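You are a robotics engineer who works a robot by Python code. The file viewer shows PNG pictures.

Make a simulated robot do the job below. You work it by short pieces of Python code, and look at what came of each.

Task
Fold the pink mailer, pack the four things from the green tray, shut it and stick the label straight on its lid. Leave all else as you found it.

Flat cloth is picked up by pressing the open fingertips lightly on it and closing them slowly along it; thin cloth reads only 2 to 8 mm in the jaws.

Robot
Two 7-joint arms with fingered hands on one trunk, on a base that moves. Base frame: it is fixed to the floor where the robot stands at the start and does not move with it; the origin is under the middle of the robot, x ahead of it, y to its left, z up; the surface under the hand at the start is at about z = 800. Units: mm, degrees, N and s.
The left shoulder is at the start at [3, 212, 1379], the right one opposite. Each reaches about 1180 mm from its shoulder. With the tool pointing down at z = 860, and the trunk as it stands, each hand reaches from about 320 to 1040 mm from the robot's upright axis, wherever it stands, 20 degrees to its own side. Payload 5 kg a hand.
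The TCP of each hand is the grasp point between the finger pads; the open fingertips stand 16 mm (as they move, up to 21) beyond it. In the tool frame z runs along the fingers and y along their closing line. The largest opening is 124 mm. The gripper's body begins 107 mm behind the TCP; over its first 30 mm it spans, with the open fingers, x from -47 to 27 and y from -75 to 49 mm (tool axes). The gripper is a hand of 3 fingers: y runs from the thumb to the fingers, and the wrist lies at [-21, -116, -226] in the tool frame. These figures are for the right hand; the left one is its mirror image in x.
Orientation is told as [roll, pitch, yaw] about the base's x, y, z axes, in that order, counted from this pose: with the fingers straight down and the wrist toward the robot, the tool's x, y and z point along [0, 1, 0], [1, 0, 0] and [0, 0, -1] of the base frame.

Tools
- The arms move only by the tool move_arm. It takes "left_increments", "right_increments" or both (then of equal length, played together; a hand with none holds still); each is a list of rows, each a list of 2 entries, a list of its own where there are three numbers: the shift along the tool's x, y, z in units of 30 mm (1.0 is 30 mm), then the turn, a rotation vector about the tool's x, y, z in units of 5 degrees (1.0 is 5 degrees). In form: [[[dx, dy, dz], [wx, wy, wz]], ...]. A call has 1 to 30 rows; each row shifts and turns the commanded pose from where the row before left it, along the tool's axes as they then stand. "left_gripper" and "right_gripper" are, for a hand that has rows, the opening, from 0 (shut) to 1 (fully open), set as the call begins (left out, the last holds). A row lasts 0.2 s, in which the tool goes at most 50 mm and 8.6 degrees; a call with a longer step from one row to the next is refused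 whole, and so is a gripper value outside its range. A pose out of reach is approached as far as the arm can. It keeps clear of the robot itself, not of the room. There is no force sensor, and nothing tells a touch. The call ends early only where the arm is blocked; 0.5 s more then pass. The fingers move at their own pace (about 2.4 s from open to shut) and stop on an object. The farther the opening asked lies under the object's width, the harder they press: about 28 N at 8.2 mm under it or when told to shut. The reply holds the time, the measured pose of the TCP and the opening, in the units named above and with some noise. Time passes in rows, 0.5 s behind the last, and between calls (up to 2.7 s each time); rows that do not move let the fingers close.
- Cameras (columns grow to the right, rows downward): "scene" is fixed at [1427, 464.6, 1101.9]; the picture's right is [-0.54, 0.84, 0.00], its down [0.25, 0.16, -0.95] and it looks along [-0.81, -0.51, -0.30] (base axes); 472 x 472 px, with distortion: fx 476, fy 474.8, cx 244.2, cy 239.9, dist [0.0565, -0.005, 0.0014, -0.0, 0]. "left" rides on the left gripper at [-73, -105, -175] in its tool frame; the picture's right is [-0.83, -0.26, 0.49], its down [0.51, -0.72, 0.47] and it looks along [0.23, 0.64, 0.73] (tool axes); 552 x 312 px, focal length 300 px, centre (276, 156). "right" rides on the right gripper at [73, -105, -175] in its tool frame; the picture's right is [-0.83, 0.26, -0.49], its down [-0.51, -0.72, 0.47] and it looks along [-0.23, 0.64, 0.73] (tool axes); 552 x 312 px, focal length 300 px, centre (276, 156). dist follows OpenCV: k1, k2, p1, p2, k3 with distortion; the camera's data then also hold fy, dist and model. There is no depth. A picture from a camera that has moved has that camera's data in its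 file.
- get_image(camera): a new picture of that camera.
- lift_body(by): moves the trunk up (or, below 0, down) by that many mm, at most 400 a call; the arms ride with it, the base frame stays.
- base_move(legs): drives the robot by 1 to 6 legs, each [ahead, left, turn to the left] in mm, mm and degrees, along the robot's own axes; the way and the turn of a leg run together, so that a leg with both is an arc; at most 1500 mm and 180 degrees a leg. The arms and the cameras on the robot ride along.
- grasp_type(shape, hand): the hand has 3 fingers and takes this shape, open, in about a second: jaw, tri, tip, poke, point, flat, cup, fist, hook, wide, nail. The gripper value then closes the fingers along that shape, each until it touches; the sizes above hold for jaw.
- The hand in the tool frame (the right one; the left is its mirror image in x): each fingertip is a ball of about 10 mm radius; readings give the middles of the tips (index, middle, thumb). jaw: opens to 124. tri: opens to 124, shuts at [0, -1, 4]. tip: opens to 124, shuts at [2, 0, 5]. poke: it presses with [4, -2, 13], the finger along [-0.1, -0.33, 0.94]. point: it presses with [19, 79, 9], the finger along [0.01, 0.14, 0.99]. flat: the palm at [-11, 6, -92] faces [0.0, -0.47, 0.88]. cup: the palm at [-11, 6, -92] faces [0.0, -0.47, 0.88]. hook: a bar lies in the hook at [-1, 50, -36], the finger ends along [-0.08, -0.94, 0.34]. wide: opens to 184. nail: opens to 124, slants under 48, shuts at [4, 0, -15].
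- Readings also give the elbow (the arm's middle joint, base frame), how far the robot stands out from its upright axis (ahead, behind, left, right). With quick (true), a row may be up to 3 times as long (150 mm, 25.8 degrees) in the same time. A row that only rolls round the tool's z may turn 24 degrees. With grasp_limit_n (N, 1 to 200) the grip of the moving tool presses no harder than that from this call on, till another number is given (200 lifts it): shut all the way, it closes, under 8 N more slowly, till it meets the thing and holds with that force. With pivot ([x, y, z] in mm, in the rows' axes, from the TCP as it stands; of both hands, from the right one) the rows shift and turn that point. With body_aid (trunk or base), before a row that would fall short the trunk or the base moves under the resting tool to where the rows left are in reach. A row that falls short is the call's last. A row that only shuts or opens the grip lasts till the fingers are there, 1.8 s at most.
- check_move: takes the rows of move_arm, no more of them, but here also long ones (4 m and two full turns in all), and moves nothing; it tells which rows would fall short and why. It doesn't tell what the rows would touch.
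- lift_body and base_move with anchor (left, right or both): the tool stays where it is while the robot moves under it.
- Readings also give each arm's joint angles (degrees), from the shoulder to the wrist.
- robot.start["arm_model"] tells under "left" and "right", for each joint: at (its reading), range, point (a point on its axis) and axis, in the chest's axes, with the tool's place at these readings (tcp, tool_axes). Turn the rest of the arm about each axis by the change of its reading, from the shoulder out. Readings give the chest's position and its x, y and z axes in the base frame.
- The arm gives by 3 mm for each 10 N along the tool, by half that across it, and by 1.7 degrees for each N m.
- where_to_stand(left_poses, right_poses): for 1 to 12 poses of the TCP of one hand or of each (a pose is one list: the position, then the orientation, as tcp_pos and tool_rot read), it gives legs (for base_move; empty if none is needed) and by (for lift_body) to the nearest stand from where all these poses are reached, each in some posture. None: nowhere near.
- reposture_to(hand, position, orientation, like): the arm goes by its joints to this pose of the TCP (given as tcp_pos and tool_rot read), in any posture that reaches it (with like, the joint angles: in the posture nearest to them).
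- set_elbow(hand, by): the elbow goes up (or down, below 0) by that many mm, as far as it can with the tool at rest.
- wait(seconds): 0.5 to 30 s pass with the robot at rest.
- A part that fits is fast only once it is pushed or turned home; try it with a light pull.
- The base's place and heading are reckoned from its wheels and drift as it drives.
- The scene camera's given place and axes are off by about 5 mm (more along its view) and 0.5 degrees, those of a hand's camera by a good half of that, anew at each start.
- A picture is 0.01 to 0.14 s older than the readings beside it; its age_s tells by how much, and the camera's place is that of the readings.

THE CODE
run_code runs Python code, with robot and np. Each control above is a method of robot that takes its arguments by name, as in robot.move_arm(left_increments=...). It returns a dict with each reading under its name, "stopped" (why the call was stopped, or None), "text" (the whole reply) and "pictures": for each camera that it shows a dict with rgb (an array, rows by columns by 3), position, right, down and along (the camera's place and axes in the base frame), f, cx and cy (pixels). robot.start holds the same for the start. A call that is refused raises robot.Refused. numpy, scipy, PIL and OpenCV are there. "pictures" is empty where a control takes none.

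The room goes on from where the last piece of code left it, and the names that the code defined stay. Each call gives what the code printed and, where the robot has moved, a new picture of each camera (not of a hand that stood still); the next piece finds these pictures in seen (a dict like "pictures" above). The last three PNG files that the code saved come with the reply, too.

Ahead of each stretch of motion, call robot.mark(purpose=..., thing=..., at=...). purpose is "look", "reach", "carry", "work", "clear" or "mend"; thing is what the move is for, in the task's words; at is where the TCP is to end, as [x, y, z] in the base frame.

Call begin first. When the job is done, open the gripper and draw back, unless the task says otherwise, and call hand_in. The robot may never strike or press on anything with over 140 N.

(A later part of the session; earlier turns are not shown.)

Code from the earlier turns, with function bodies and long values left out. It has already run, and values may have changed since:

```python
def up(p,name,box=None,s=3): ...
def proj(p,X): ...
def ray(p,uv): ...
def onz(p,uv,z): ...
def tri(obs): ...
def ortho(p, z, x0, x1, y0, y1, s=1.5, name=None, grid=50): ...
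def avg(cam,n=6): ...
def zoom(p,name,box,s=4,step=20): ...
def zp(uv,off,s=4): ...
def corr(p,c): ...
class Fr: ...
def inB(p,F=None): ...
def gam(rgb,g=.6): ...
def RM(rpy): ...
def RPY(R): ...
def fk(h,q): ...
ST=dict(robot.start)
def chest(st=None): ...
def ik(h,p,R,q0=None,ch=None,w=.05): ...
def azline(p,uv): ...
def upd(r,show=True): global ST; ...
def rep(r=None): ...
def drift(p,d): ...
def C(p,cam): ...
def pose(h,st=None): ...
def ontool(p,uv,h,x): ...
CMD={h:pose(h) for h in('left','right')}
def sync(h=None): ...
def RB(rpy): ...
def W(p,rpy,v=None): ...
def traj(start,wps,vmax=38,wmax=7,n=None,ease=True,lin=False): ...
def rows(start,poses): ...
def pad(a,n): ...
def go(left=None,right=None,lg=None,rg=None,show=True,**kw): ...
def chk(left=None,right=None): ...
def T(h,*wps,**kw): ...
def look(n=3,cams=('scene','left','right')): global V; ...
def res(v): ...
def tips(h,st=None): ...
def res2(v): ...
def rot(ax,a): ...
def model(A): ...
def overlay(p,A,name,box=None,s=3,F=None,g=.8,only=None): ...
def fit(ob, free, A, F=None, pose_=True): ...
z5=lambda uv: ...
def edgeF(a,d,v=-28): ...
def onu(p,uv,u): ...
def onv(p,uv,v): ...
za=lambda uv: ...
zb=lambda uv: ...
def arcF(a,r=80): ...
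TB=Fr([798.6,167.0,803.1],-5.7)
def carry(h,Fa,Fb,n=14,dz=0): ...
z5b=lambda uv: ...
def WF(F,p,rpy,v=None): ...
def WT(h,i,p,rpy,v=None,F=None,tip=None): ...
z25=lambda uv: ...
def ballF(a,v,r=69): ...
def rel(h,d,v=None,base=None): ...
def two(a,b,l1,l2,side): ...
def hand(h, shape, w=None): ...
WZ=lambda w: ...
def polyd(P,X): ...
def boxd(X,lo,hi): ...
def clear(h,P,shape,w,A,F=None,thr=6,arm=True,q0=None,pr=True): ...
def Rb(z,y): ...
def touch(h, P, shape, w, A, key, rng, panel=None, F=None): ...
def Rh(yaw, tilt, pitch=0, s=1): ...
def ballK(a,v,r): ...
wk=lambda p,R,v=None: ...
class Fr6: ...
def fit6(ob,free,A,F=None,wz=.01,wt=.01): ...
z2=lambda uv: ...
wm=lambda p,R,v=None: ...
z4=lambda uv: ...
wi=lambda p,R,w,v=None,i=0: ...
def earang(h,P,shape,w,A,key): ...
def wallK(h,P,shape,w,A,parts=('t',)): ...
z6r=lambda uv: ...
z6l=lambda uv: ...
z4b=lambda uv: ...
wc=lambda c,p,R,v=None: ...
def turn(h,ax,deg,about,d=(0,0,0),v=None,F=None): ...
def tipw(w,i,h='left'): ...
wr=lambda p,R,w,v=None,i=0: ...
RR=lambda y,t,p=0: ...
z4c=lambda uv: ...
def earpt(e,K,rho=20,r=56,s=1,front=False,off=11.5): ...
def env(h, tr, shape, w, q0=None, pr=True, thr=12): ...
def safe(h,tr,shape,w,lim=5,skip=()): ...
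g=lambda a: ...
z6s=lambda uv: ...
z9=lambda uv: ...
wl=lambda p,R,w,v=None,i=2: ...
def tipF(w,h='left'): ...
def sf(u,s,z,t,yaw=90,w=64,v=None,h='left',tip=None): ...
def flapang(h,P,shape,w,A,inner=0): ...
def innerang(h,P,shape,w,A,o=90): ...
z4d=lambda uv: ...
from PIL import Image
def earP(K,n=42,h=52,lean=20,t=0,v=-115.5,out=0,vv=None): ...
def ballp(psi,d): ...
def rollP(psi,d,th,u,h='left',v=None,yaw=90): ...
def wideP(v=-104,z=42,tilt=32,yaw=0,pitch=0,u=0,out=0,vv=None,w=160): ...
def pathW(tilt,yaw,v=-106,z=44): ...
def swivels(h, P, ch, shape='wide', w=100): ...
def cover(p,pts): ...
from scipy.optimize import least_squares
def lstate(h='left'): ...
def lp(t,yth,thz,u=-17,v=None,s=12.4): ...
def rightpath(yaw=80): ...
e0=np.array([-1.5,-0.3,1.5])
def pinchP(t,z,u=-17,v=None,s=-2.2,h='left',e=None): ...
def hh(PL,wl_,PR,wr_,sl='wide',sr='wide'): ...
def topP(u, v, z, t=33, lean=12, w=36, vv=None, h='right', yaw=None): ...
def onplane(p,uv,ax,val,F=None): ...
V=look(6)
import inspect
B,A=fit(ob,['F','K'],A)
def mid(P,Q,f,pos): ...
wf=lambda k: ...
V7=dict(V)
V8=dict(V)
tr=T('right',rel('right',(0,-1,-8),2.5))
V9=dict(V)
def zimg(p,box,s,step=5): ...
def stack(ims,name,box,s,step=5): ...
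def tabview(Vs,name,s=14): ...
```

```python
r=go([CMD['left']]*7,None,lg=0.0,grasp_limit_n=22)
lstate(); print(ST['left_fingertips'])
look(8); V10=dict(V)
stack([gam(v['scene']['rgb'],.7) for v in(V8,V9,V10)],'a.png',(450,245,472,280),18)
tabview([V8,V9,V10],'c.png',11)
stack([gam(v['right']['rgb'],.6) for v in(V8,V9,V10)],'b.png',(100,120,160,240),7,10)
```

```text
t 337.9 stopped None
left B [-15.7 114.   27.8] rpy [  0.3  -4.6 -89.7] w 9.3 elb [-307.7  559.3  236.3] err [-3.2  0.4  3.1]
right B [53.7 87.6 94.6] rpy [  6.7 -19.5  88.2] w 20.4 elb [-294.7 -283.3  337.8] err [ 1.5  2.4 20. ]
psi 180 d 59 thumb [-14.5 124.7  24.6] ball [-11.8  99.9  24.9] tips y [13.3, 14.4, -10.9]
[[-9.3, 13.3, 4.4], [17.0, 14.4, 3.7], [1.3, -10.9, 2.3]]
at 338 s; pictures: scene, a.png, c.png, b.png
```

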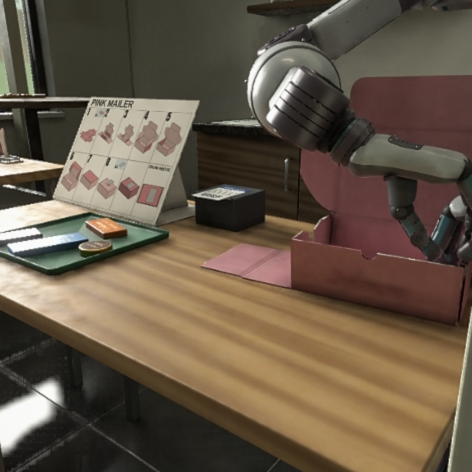

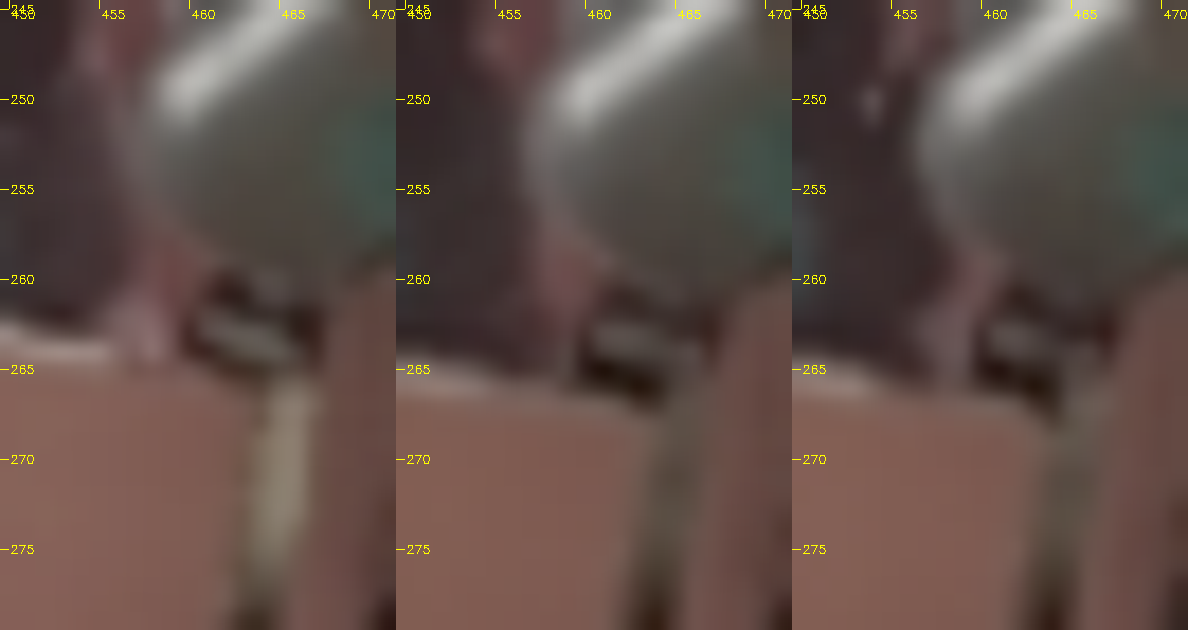

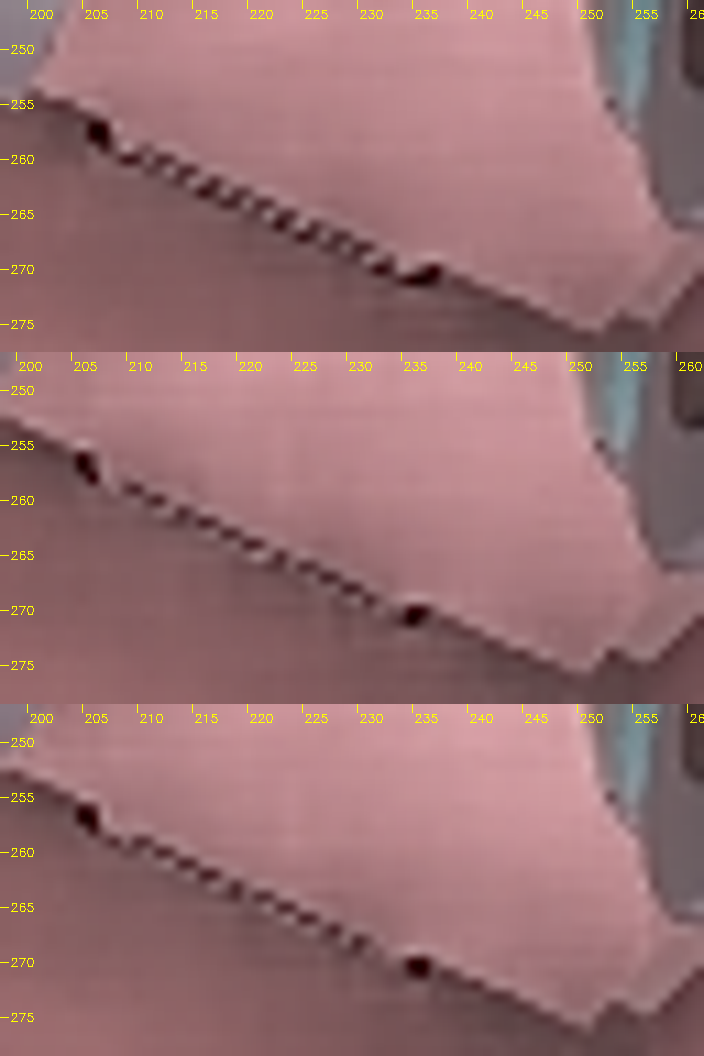

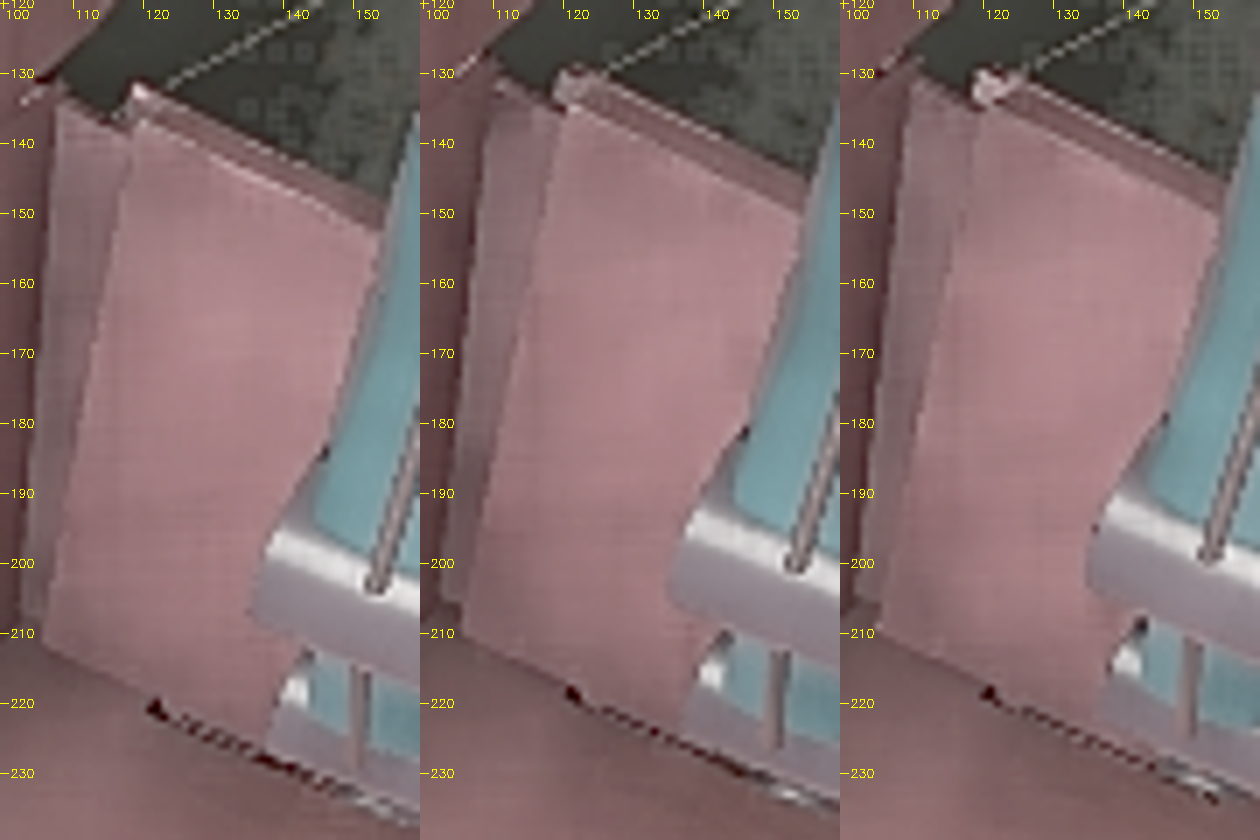

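```python
robot.mark(purpose='clear',thing='pink mailer: left wall',at=list(map(float,rel('right',(0,0,30))[0])))
r=go([CMD['left']]*4,None,lg=22/184,grasp_limit_n=200)
lstate(); print(ST['left_fingertips'])
look(8); V11=dict(V)
r=go(None,T('right',rel('right',(0,0,30),8)))
lstate()
look(8); V12=dict(V)
stack([gam(v['scene']['rgb'],.7) for v in(V10,V11,V12)],'a.png',(450,245,472,280),18)
tabview([V10,V11,V12],'c.png',11)
stack([gam(v['right']['rgb'],.6) for v in(V10,V11,V12)],'b.png',(100,120,160,240),7,10)
```

```text
t 340.6 stopped None
left B [-13.9 113.6  26.1] rpy [  0.2  -4.6 -89.7] w 21.0 elb [-308.2  556.5  241.2] err [-1.4  0.1  1.4]
right B [54.5 87.5 95.5] rpy [  6.5 -19.6  88.2] w 20.3 elb [-294.2 -284.4  343.1] err [ 2.3  2.3 20.9]
psi 173 d 63 thumb [-14.1 135.2  19.8] ball [-10.1  92.4  22.9] tips y [20.8, 21.0, -22.0]
[[-8.8, 20.8, 5.0], [16.2, 21.0, 4.9], [-0.1, -22.0, 4.5]]
t 342.7 stopped None
left B [-11.6 114.4  25.5] rpy [  0.2  -4.6 -89.7] w 21.0 elb [-306.8  557.5  239.9] err [0.9 0.9 0.8]
right B [ 53.2  85.  103.9] rpy [  8.2 -17.6  87.7] w 20.3 elb [-291.7 -286.6  350.8] err [ 1.  -0.1 -0.7]
psi 174 d 63 thumb [-11.8 136.   19.2] ball [-7.7 93.2 22.3] tips y [20.8, 21.0, -22.0]
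at 343 s; pictures: scene, right, left, a.png, c.png, b.png
```

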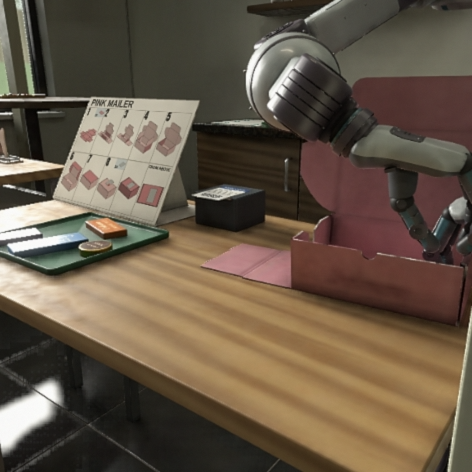

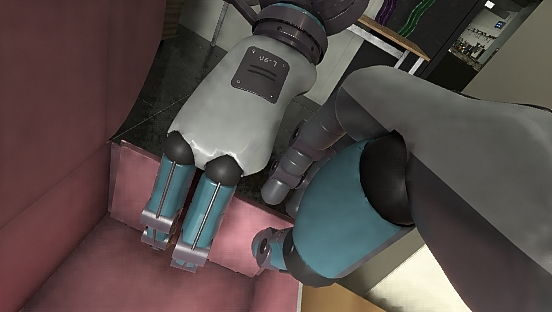

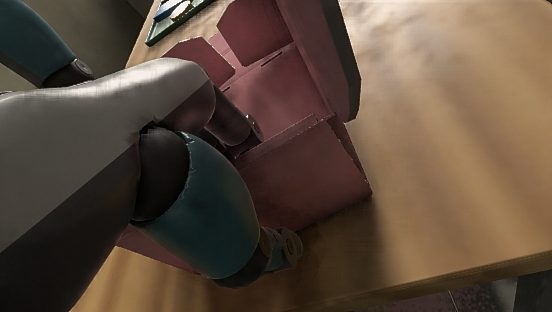

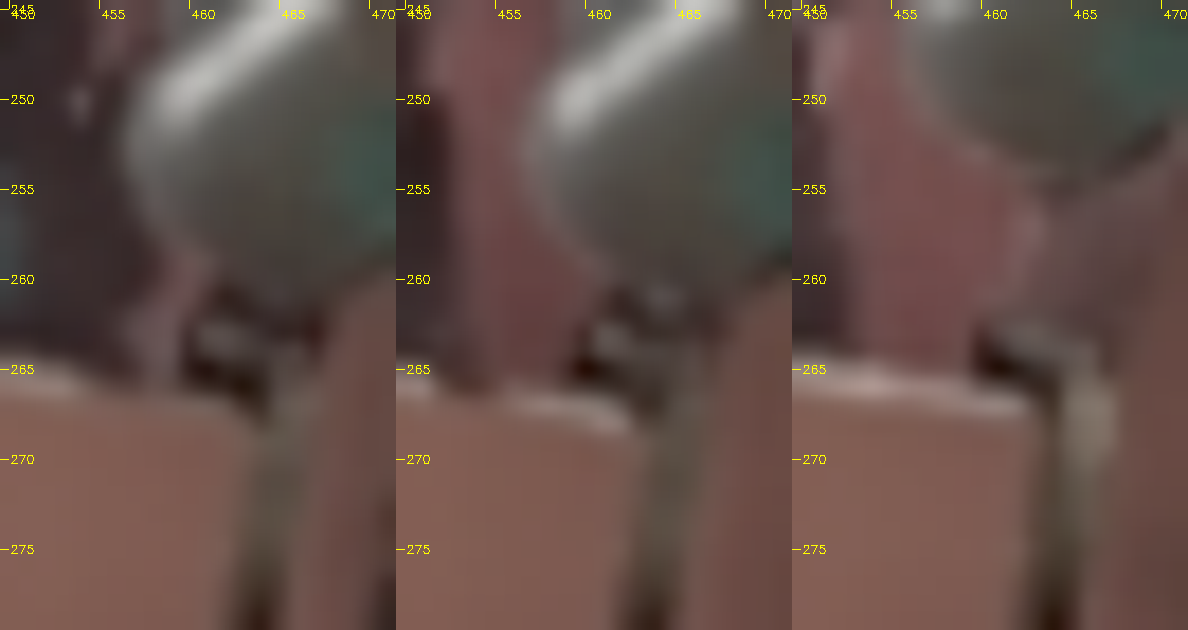

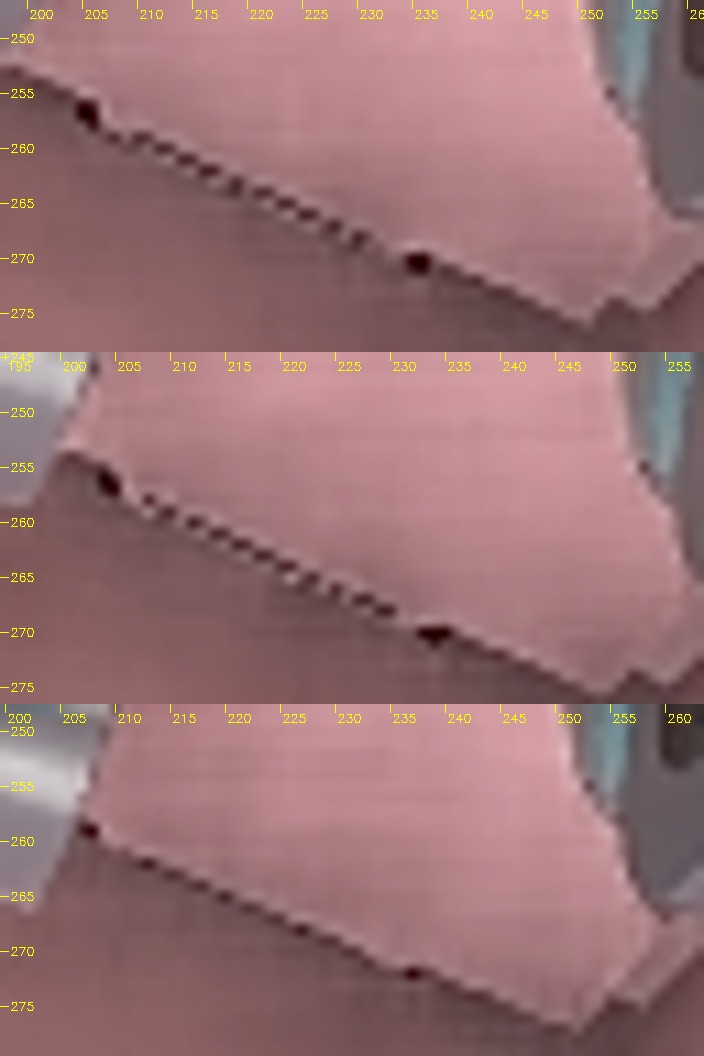

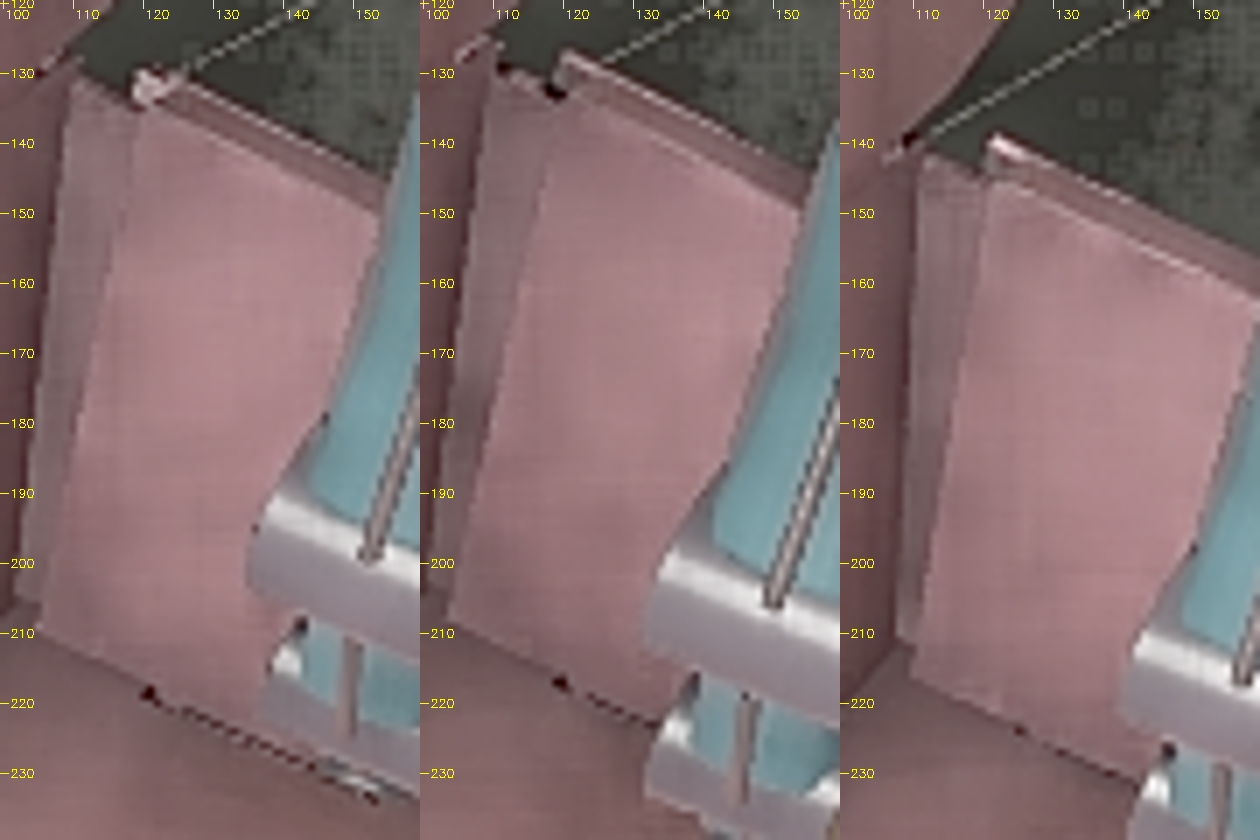

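```python
sV,lV,rV=V['scene'],V['left'],V['right']
overlay(sV,dict(A,F=85,K=85),'a.png',(192,160,472,340),3.8)
overlay(lV,dict(A,F=85,K=85),'b.png',(100,0,420,300),3.2)
overlay(rV,dict(A,F=85,K=85),'c.png',(60,100,340,312),3.6)
```

```text
at 343 s; pictures: a.png, b.png, c.png
```

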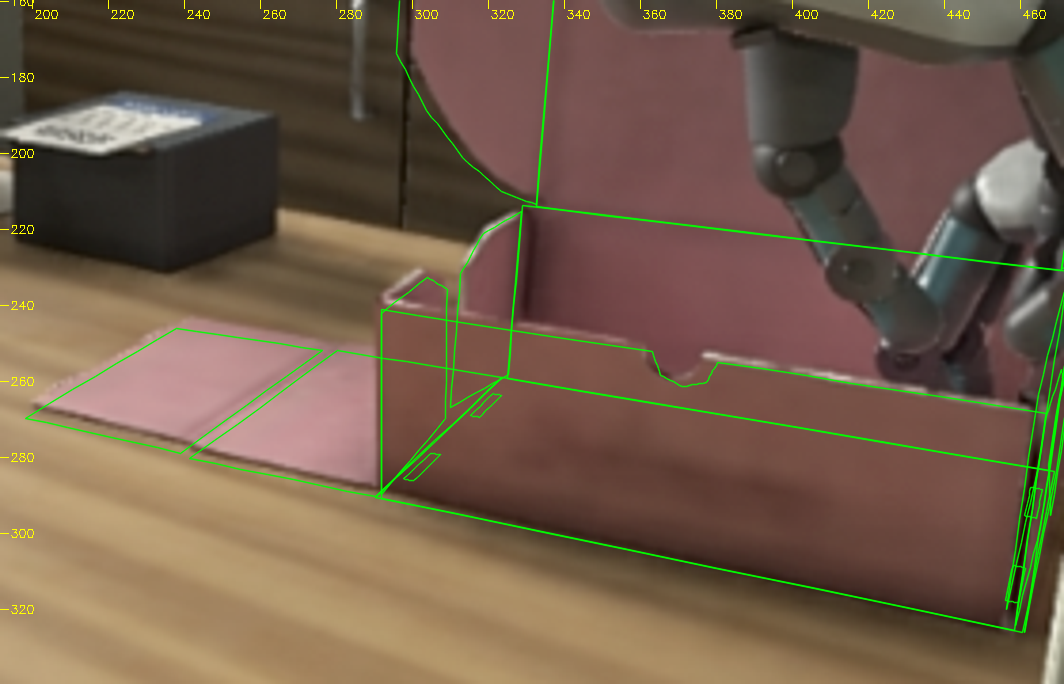

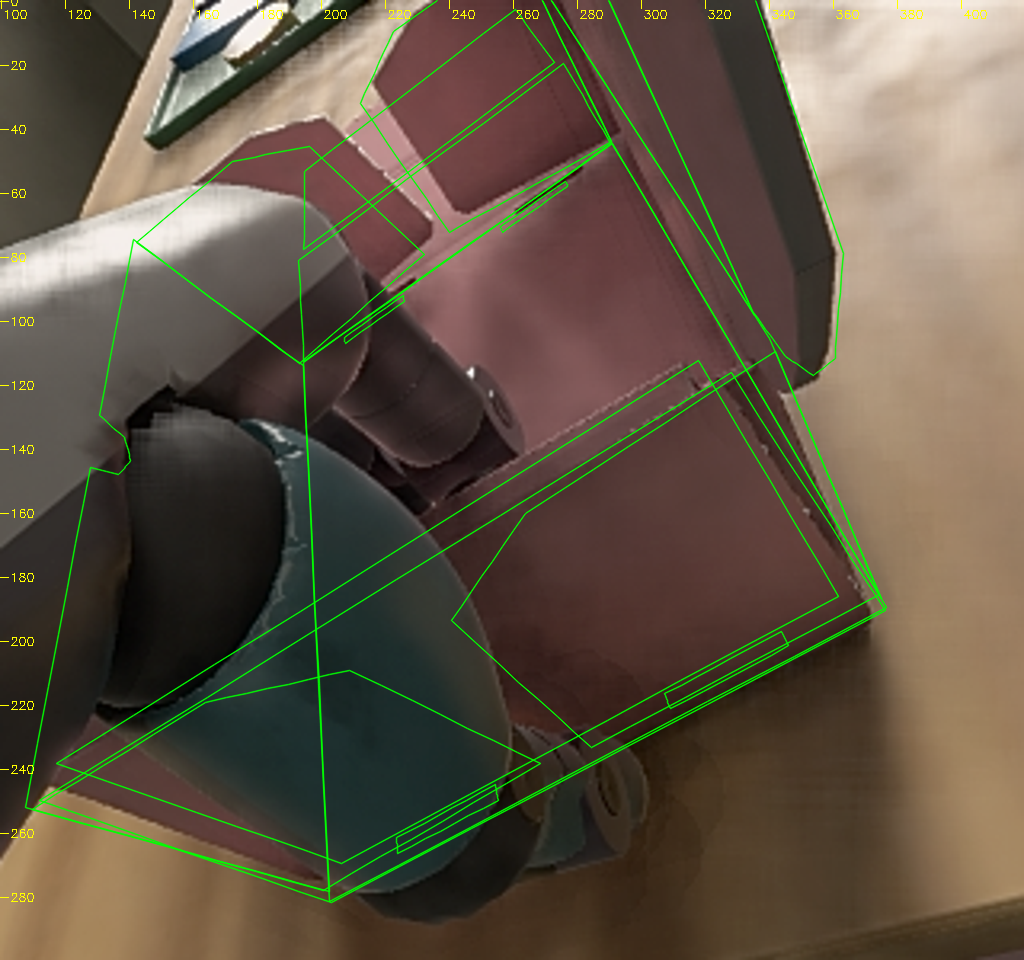

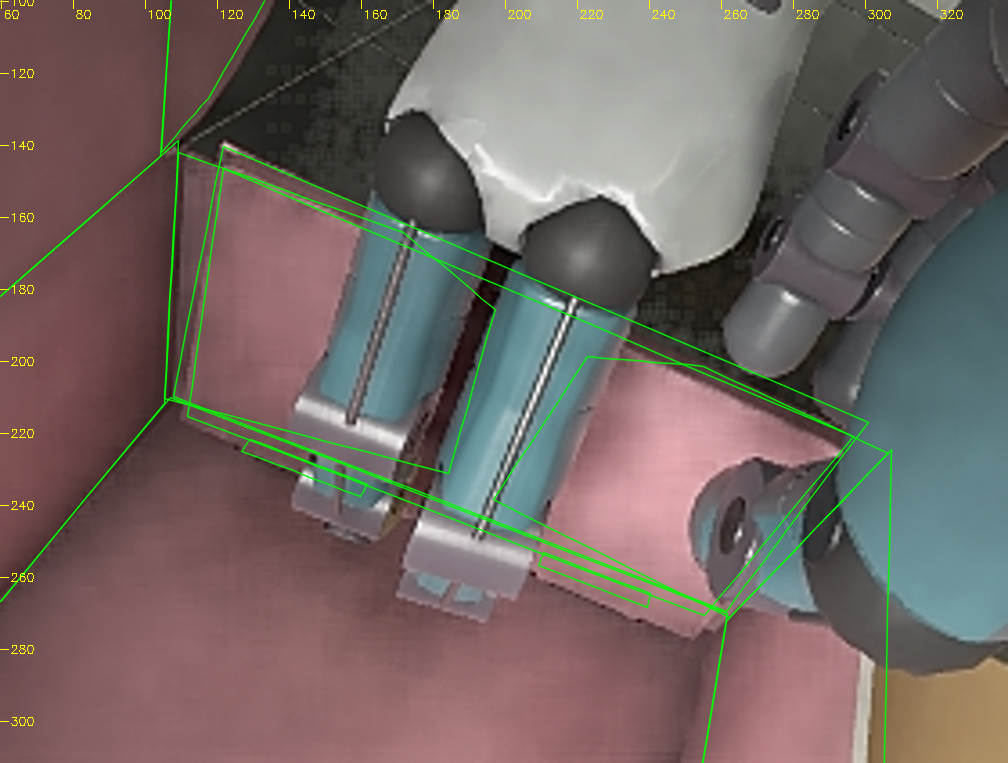

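```python
obH=[(lV,'K',(-161,114.5),(343,123)),(lV,'base',(-77.5,118.8),(371,197)),(lV,'F',(159.5,114.5),(114,246)),(lV,'eRR',(-81,-186.5),(244,67)),(lV,'eRF',(141,-186.5),(201,36)),
 (rV,'base',(70.5,109),(252,277)),(rV,'base',(-70.5,109),(110,216.5)),(rV,'K',(-161,114.5),(109,141))]
obS=[(sV,'F',(159.5,-114.5),(292,238.5)),(sV,'F',(78,-114.5),(291.5,288)),(sV,'F',(78,114.5),(456,324)),(sV,'F',(159.5,114.5),(462.5,267)),(sV,'F',(148,0),(369,259)),(sV,'K',(-161,-114.5),(328,213)),(sV,'base',(70.5,-287.5),(200,266)),(sV,'base',(-70.5,-287.5),(239,243.5))]
Bh,Ah=fit(obH,['F','K','eRR','eRF'],A)
Bs,As=fit(obS,['F','K'],A)
Bb,Ab=fit(obH+obS,['F','K','eRR','eRF'],A)
print(TB.l(Bb.c),Bb.yaw-TB.yaw)
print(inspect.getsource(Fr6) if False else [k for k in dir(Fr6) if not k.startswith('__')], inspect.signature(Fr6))
```

```text
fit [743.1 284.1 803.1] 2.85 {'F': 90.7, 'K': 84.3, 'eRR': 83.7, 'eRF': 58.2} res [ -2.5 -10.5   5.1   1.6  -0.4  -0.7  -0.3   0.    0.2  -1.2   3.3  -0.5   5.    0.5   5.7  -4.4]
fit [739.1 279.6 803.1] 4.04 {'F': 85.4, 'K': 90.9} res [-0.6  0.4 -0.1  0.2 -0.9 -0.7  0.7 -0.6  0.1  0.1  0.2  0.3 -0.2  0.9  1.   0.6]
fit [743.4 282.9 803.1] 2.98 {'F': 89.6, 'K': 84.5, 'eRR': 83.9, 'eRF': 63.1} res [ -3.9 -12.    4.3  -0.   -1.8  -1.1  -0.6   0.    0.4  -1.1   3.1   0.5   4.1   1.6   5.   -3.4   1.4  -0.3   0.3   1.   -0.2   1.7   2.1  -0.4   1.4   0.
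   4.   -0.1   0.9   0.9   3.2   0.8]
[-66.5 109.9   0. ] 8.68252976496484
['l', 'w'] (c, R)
at 343 s; pictures: none, as the robot has not moved
```

```python
B=Fr(B.w((-2,-2.4,0)),3.4); A.update(F=85.4,K=84.5,eRR=86,eRF=86,iL=180,oL=90)
print(B.c,TB.l(B.c),B.yaw-TB.yaw)
def handB(h,P,w,F=None,shape='wide'):
    F=F or B; nm,c,r=hand(h,shape,w); return np.array(nm),F.l(c@P[1].T+P[0]),np.array(r)
def tiltneed(P,w):
    nm,Y,r=handB('right',P,w)
    for a in np.arange(60,0,-1):
        Q=rot((1,0,0),-a); pl=(np.array([(77,-117,0),(70,-290,0),(-70,-290,0),(-77,-117,0)])-[0,118.8,-2.5])@Q.T+[0,118.8,-2.5]
        d=polyd(pl,Y)-r-2
        if d.min()<0: i=d.argmin(); return int(a),nm[i]
for w in(30,64):
  for t in(42,50):
    for s,z in((70,60),(80,70),(85,80),(95,92)):
        P=sf(0,s,z,t,yaw=85,w=w,h='right'); nm,Y,r=handB('right',P,w)
        low={k:round(float((Y[nm==k,2]-r[nm==k]).min())) for k in('t3','t1','wrist','cam')}
        print(w,t,s,z,flapang('right',P,'wide',w,A),tiltneed(P,w),low)
```

```text
[743.3 280.4 803.1] [-66.3 107.4   0. ] 9.1
30 42 70 60 (63, 'i1', 139) (23, np.str_('palm')) {'t3': 15, 't1': 36, 'wrist': 72, 'cam': 87}
30 42 80 70 (61, 'i1', 153) (24, np.str_('palm')) {'t3': 25, 't1': 46, 'wrist': 82, 'cam': 97}
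30 42 85 80 (61, 'i1', 164) (25, np.str_('i1')) {'t3': 35, 't1': 56, 'wrist': 92, 'cam': 107}
30 42 95 92 (59, 'i1', 180) (26, np.str_('i1')) {'t3': 47, 't1': 68, 'wrist': 104, 'cam': 119}
30 50 70 60 (60, 'i1', 143) (22, np.str_('i1')) {'t3': 10, 't1': 22, 'wrist': 35, 'cam': 54}
30 50 80 70 (58, 'i1', 157) (23, np.str_('i1')) {'t3': 20, 't1': 32, 'wrist': 45, 'cam': 64}
30 50 85 80 (59, 'i1', 168) (24, np.str_('i1')) {'t3': 30, 't1': 42, 'wrist': 55, 'cam': 74}
30 50 95 92 (57, 'i2', 172) (25, np.str_('i1')) {'t3': 42, 't1': 54, 'wrist': 67, 'cam': 86}
64 42 70 60 (59, 'i1', 143) (22, np.str_('i1')) {'t3': -8, 't1': 18, 'wrist': 60, 'cam': 76}
64 42 80 70 (58, 'i1', 157) (23, np.str_('i1')) {'t3': 2, 't1': 28, 'wrist': 70, 'cam': 86}
64 42 85 80 (58, 'i1', 168) (24, np.str_('i1')) {'t3': 12, 't1': 38, 'wrist': 80, 'cam': 96}
64 42 95 92 (57, 'i2', 173) (25, np.str_('i1')) {'t3': 24, 't1': 50, 'wrist': 92, 'cam': 108}
64 50 70 60 (56, 'i1', 146) (21, np.str_('i1')) {'t3': -16, 't1': 1, 'wrist': 22, 'cam': 41}
64 50 80 70 (55, 'i1', 160) (22, np.str_('i1')) {'t3': -6, 't1': 11, 'wrist': 32, 'cam': 51}
64 50 85 80 (56, 'i1', 171) (23, np.str_('i1')) {'t3': 4, 't1': 21, 'wrist': 42, 'cam': 61}
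64 50 95 92 (54, 'i2', 175) (24, np.str_('i1')) {'t3': 16, 't1': 33, 'wrist': 54, 'cam': 73}
at 343 s; pictures: none, as the robot has not moved
```

```python
Bnow=B
def setB(u,v,yaw): return Fr(TB.w((u,v,0)),TB.yaw+yaw)
def rightposes(yaw):
    return [sf(0,150,170,40,yaw=yaw,w=40,h='right'),sf(0,125,100,44,yaw=yaw,w=40,h='right'),sf(0,80,70,45,yaw=yaw,w=40,h='right'),sf(0,72,118,52,yaw=yaw,h='right'),sf(0,12,138,55,yaw=(yaw+90)/2,h='right'),sf(-3,-20,135,55,h='right'),sf(-6,-43,120,52,h='right'),sf(-10,-50,90,36,h='right'),pinchP(17,42,u=-14,h='right',e=0*e0),pinchP(4,30,u=-14,h='right',e=0*e0)]
for (u,v,yw) in[(-66,107,9),(-40,115,9),(-30,135,9),(-15,146,9),(-40,135,15),(-40,135,3)]:
    B=setB(u,v,yw)
    for yaw in(90,80):
        print((u,v,yw),yaw,end=' '); env('right',rightposes(yaw),'wide',lambda k:[40,40,40,64,64,64,64,64,8,8][k])
B=Bnow
```

```text
(-66, 107, 9) 90 right {'card': (7, 'forearm', 0), 'label': (21, 'cam', 2)} q [55, 48, -66, 82, 106, -64, -78]
(-66, 107, 9) 80 right {'card': (-27, 'forearm', 1), 'printer': (22, 'cam', 2), 'label': (5, 'cam', 2)} q [55, 48, -66, 82, 106, -63, -78]
(-40, 115, 9) 90 right {'card': (27, 'forearm', 0)} q [57, 45, -66, 77, 106, -65, -79]
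(-40, 115, 9) 80 right {'card': (-7, 'forearm', 1), 'label': (10, 'cam', 2)} q [57, 45, -66, 77, 106, -65, -79]
(-30, 135, 9) 90 right {'card': (36, 'forearm', 0)} q [58, 43, -67, 75, 106, -65, -78]
(-30, 135, 9) 80 right {'card': (3, 'forearm', 0), 'label': (17, 'cam', 2)} q [58, 43, -67, 75, 106, -65, -78]
(-15, 146, 9) 90 right {} q [59, 41, -67, 72, 106, -65, -79]
(-15, 146, 9) 80 right {'card': (13, 'forearm', 0), 'label': (28, 'cam', 2)} q [59, 41, -68, 72, 106, -65, -79]
(-40, 135, 15) 90 right {'ik': (-7, '', 3)} q [58, 41, -65, 72, 105, -70, -84]
(-40, 135, 15) 80 right {'card': (36, 'forearm', 0)} q [59, 41, -66, 72, 106, -70, -84]
(-40, 135, 3) 90 right {'card': (-5, 'forearm', 1), 'label': (8, 'cam', 2)} q [57, 47, -69, 82, 104, -58, -71]
(-40, 135, 3) 80 right {'label': (5, 'cam', 2), 'card': (-23, 'forearm', 1), 'printer': (12, 'cam', 2)} q [57, 47, -68, 82, 104, -58, -71]
at 343 s; pictures: none, as the robot has not moved
```

```python
B0=Bnow; B1=setB(-30,130,9)
def tilted(F,a):
    Q=F.R@rot((1,0,0),-a)@F.R.T; c=F.w((0,118.8,-2.5)); return Fr6(c+Q@(F.c-c),Q@F.R)
def attach(P,Fa,Fb,dz=0): return (Fb.w(Fa.l(P[0]))+[0,0,dz],Fb.R@Fa.R.T@P[1])
B=B0
PL0=pinchP(6,46,u=-17,s=-3.2)
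trL1=pad(T('left',PL0,n=3),9)
n2=14; Fs=[]; trL2=[]
for i in range(1,n2+1):
    t=.5-.5*np.cos(np.pi*i/n2); F=tilted(Fr(B0.c+(B1.c-B0.c)*t,B0.yaw+(B1.yaw-B0.yaw)*t),29*t); Fs.append(F); trL2.append(attach(PL0,B0,F,-1.5*t))
Pup=rel('right',(6,-12,35),25)
B=B1
Ppre=sf(5,160,215,38,yaw=90,w=40,h='right',v=25)
trR12=T('right',Pup,mid(CMD['right'],Ppre,.4,(35,-60,205)),mid(CMD['right'],Ppre,.8,(15,-220,225)),Ppre,n=9+n2-3)
trR12=pad(trR12,9+n2)
trR3=traj(Ppre[:2],[sf(0,150,150,41,w=40,h='right',v=35),sf(0,120,92,44,w=40,h='right',v=30),sf(0,80,70,45,w=40,h='right',v=18)])
env('right',trR12+trR3,'wide',40); env('left',trL1+trL2,'wide',8)
q=None; FF=[B0]*9+Fs+[Fs[-1]]*len(trR3); LL=pad(trL1+trL2,len(FF))
for k,(P,F,L) in enumerate(zip(trR12+trR3,FF,LL)):
    print(k,np.round(B1.l(P[0])),hh(L,8,P,40)[0],end=' '); q=clear('right',P,'wide',40,dict(A,oR=-3),F=F,thr=14,q0=q)
clear('left',trL2[-1],'wide',8,A,F=Fs[-1],thr=8)
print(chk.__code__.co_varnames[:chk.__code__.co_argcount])
B=B0
```

```text
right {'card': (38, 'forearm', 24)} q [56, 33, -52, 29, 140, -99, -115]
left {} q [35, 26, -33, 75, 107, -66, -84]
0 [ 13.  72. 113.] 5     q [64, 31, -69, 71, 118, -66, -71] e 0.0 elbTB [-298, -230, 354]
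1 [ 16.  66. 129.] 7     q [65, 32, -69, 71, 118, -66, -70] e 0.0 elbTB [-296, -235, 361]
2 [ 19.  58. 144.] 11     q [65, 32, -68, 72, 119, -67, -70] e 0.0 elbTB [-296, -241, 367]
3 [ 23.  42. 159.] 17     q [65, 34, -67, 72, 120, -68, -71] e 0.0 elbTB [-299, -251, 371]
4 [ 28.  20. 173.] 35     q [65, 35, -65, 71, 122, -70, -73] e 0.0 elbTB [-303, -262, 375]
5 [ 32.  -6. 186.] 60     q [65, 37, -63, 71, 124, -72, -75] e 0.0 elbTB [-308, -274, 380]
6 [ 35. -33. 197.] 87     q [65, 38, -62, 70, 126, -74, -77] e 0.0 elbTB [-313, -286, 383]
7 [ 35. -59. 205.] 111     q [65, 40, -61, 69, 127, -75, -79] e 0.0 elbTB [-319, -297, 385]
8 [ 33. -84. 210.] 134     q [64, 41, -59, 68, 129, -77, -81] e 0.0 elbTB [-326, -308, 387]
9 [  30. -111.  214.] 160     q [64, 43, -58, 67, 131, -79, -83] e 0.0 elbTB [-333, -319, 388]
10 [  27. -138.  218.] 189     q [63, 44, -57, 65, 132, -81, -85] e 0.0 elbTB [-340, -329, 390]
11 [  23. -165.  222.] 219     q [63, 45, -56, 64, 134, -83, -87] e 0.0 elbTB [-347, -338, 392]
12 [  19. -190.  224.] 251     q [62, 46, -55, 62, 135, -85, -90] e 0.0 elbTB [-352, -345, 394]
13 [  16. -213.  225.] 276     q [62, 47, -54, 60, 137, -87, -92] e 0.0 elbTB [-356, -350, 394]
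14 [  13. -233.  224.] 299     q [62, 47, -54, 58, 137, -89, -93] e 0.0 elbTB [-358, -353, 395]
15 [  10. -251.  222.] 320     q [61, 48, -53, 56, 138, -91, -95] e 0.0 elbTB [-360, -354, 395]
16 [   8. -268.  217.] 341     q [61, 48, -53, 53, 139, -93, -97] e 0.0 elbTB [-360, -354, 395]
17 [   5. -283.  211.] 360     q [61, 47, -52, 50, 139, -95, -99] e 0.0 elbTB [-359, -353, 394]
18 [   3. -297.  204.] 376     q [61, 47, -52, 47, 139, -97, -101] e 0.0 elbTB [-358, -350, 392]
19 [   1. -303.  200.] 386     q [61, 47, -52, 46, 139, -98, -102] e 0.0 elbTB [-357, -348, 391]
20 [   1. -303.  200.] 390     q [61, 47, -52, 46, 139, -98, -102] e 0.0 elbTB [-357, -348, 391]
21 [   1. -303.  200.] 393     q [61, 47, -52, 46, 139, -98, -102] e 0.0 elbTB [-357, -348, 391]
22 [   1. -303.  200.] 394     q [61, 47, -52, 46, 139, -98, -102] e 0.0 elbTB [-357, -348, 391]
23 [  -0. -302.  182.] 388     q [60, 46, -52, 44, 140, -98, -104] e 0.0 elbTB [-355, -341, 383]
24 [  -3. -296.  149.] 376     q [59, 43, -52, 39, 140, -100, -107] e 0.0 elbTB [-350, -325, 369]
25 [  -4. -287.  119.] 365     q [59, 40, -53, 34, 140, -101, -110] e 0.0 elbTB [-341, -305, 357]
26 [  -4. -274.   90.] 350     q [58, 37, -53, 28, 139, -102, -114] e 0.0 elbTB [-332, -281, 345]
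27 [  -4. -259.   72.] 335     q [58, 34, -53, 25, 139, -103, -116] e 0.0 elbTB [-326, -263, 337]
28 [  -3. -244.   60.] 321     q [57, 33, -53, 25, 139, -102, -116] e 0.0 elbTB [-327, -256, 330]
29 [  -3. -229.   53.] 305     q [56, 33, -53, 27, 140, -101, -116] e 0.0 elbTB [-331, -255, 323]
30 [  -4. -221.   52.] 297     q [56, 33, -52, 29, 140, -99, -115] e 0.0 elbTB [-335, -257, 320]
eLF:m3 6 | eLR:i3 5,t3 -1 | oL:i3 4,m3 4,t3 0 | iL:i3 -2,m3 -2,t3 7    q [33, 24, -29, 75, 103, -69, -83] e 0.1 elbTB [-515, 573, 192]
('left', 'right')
at 343 s; pictures: none, as the robot has not moved
```

```python
print([ (j['range']) for j in robot.start['arm_model']['right']['joints']] if 'joints' in robot.start['arm_model']['right'] else robot.start['arm_model']['right'].keys())
B=B1
sub=trR12[::2]+trR3+[sf(0,72,118,52,h='right'),sf(0,12,138,55,h='right'),sf(-3,-20,135,55,h='right'),sf(-6,-43,120,52,h='right'),sf(-10,-50,90,36,h='right'),pinchP(17,42,u=-14,h='right',e=0*e0),pinchP(4,30,u=-14,h='right',e=0*e0)]
B=B0
print(len(sub))
print(robot.check_move(right_increments=rows(CMD['right'],sub))['text'])
print(robot.check_move(left_increments=rows(CMD['left'],trL1+trL2))['text'])
```

```text
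dict_keys(['at', 'range', 'point', 'axis', 'slides', 'tcp', 'tool_axes'])
27
every row is in reach
right fingertips at the last pose, as now bent (base frame): [[765.0, 202.0, 833.0], [788.0, 203.0, 833.0], [776.0, 161.0, 832.0]]
every row is in reach
left fingertips at the last pose, as now bent (base frame): [[749.0, 418.0, 854.0], [774.0, 419.0, 854.0], [755.0, 454.0, 830.0]]
at 343 s; pictures: scene
```

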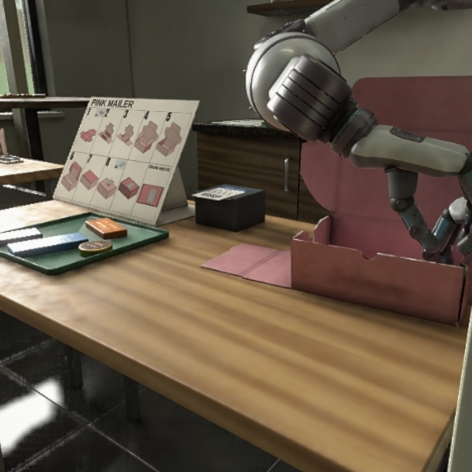

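```python
robot.mark(purpose='work',thing='pink mailer: tip it to get under the right flap',at=list(map(float,trL2[-1][0])))
r=go(trL1[:3],trR12[:3],rg=40/184,show=False)
r=go(trL1[3:]+trL2,trR12[3:],lg=0.0,grasp_limit_n=200)
Ft=Fs[-1]; B=B1
print(np.round(Ft.l(tips('left')),1))
look(3)
overlay(V['scene'],A,'a.png',(172,60,472,360),3.3,F=Ft)
overlay(V['right'],A,'b.png',None,2,F=Ft)
overlay(V['left'],A,'c.png',None,2,F=Ft)
```

```text
t 349.4 stopped None
left B [ 24.4 157.2  44.1] rpy [  0.4 -35.4 -89.8] w 4.3 elb [-366.6  550.5  206.5] err [0.2 0.5 2.6]
right B [  41.5 -286.2  200.8] rpy [  0.2 -37.8  90. ] w 37.8 elb [-357.3 -401.1  393.3] err [1.1 0.2 1.1]
[[-26.3 102.8  44.7]
 [  0.5 103.9  45.5]
 [-16.4 127.   44.5]]
at 349 s; pictures: scene, right, left, a.png, b.png, c.png
```

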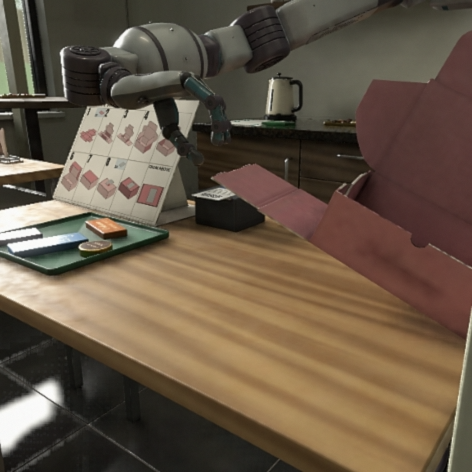

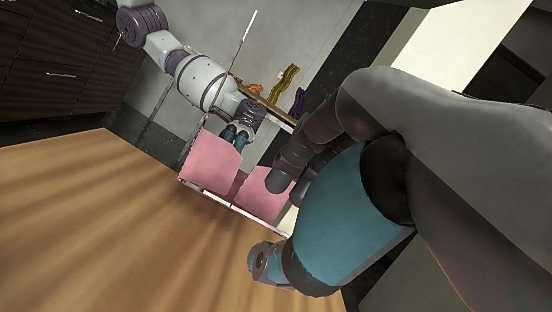

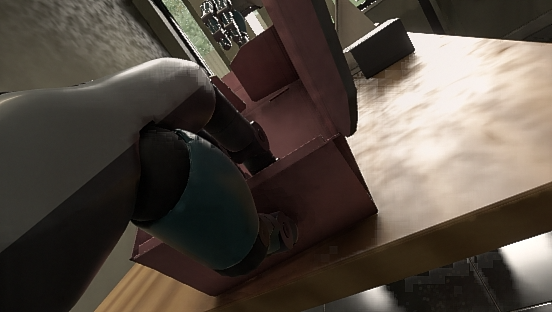

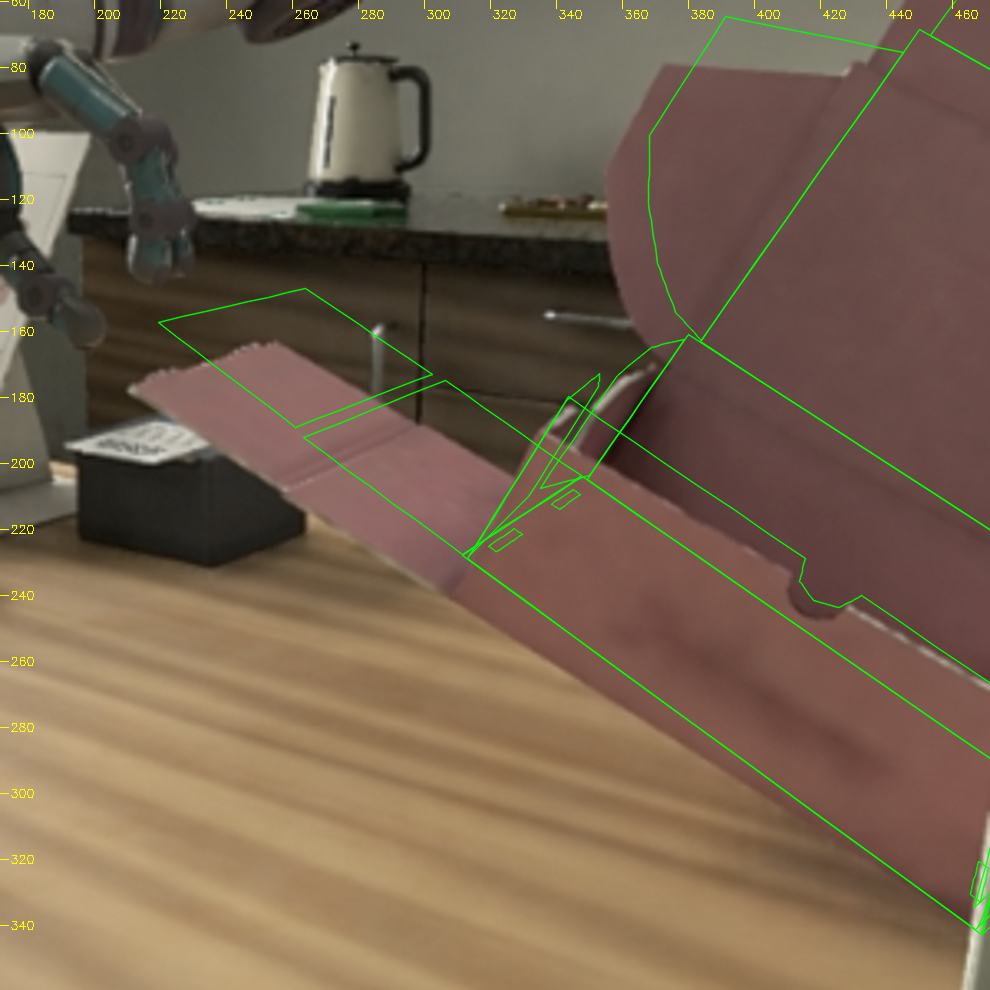

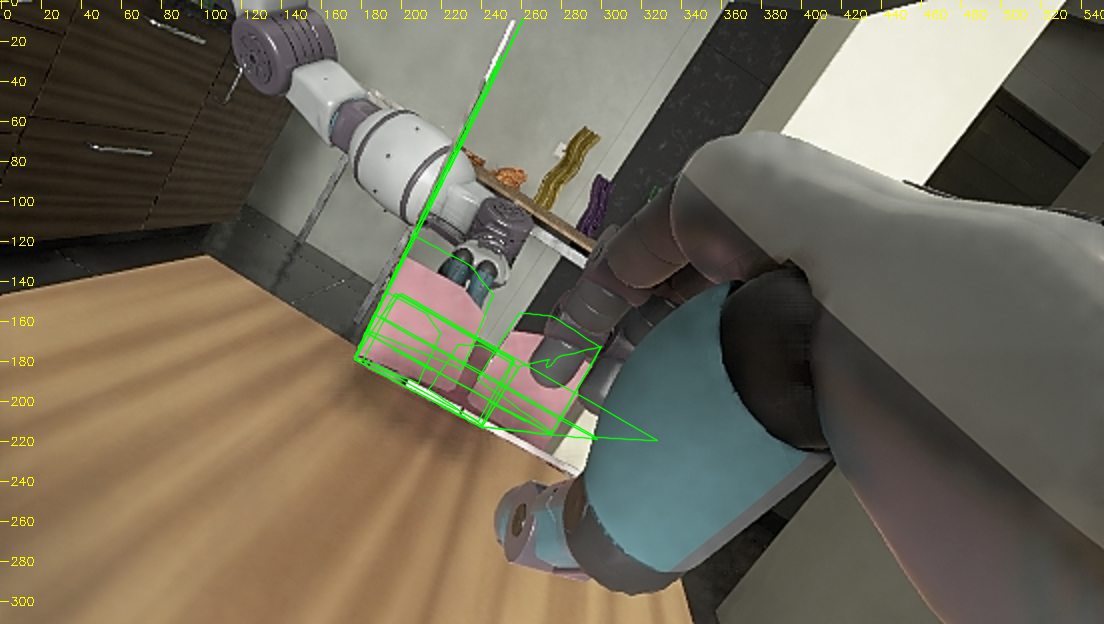

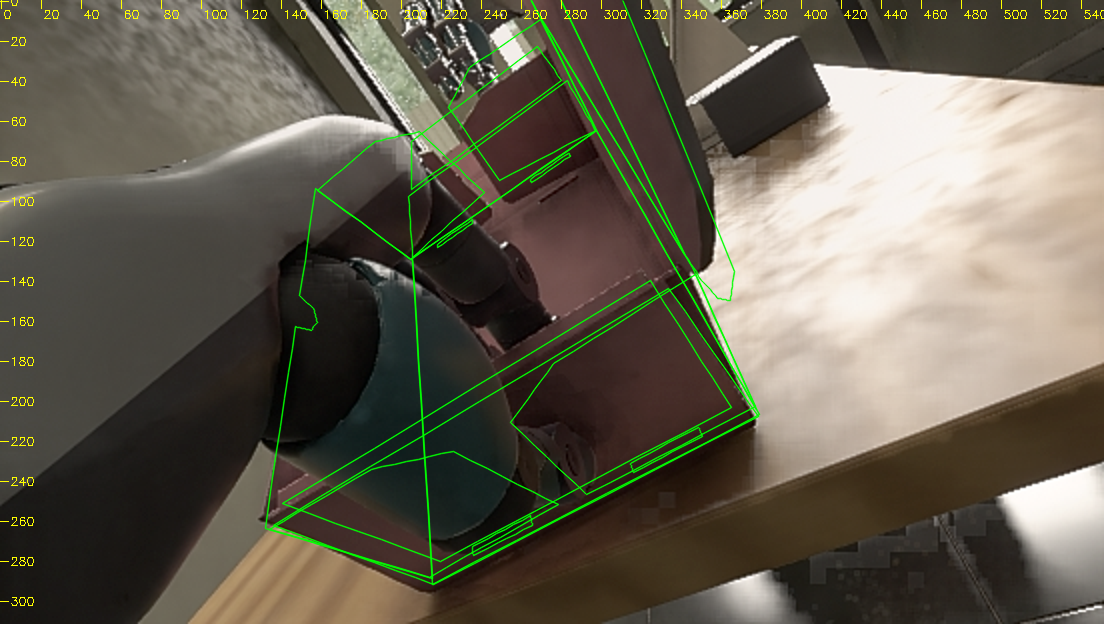

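```python
sV,lV,rV=V['scene'],V['left'],V['right']
ob=[(sV,'iR',(70.5,-287.5),(210.5,177.5)),(sV,'iR',(-70.5,-287.5),(256,163)),(sV,'base',(78,-117),(307.5,238)),(sV,'F',(148,0),(416,246)),(sV,'F',(159.5,-114.5),(335,190)),(lV,'base',(-77.5,118.8),(377,211)),(lV,'base',(77.5,118.8),(216,295)),(lV,'base',(-40,-111),(280,94))]
def ft(ob,x0):
    def un(x): return tilted(Fr(B1.c+[x[0],x[1],0],B1.yaw+x[2]),x[3]),dict(A,oR=x[4])
    def f(x):
        F2,A2=un(x); fn=model(A2)[1]; fn['base']=lambda X:np.asarray(X,float)
        return np.concatenate([proj(p,F2.w(fn[k](np.array([X[0],X[1],0.]))))-np.array(uv) for p,k,X,uv in ob])
    s=least_squares(f,x0); print(s.x,s.fun); return s.x
x=ft(ob,[0,0,0,25,0])
B2=Fr(B1.c+[x[0],x[1],0],B1.yaw+x[2]); B=B2
trR3=T('right',sf(0,158,150,41,w=40,h='right',v=35),sf(0,125,88,44,w=40,h='right',v=30),sf(0,80,68,45,w=40,h='right',v=18))
Fa=tilted(B2,x[3]); trL3=[attach(CMD['left'],Fa,tilted(B2,x[3]+k)) for k in(.7,2,3.3,4)]
q=None
for k,P in enumerate(trR3):
    F=tilted(B2,x[3]+[0,0.7,2,3,3.5][min(k,4)]); print(k,np.round(B.l(P[0])),end=' '); q=clear('right',P,'wide',40,dict(A,oR=x[4]),F=F,thr=25,q0=q)
safe('right',trR3,'wide',40)
```

```text
[ 2.2  2.6  0.7 25.  -1.4] [ 0.8 -0.6 -0.3  0.9 -0.2  0.2 -2.9 -0.7  0.3 -1.2  1.9 -0.5 -1.4  1.6 -1.2 -0.2]
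0 [  -4. -305.  183.]     q [61, 45, -52, 42, 139, -99, -104] e 0.0 elbTB [-351, -335, 385]
1 [  -4. -303.  152.] iR:i2 22,i3 19,m2 22,m3 19    q [61, 41, -52, 35, 138, -102, -108] e 0.0 elbTB [-339, -313, 374]
2 [  -3. -298.  124.] iR:i2 20,i3 24,m2 21,m3 24    q [61, 38, -53, 27, 138, -105, -112] e 0.0 elbTB [-325, -286, 366]
3 [  -3. -287.   97.] iR:i1 22,i2 22,m1 24,m2 24    q [62, 34, -53, 19, 137, -107, -116] e 0.1 elbTB [-309, -255, 360]
4 [  -3. -271.   75.]     q [63, 29, -54, 10, 136, -110, -121] e 0.8 elbTB [-292, -218, 359]
5 [  -3. -258.   64.]     q [63, 28, -54, 9, 136, -109, -122] e 0.9 elbTB [-291, -208, 353]
6 [  -4. -244.   55.] table:t3 22    q [62, 27, -54, 11, 136, -108, -122] e 0.1 elbTB [-295, -206, 345]
7 [  -4. -229.   50.] table:t3 17    q [59, 30, -53, 19, 138, -104, -119] e 0.1 elbTB [-312, -226, 331]
8 [  -4. -221.   50.] table:t3 16    q [58, 30, -52, 22, 138, -103, -118] e 0.0 elbTB [-319, -233, 326]
right {} q [58, 30, -52, 22, 138, -103, -118]
at 349 s; pictures: none, as the robot has not moved
```

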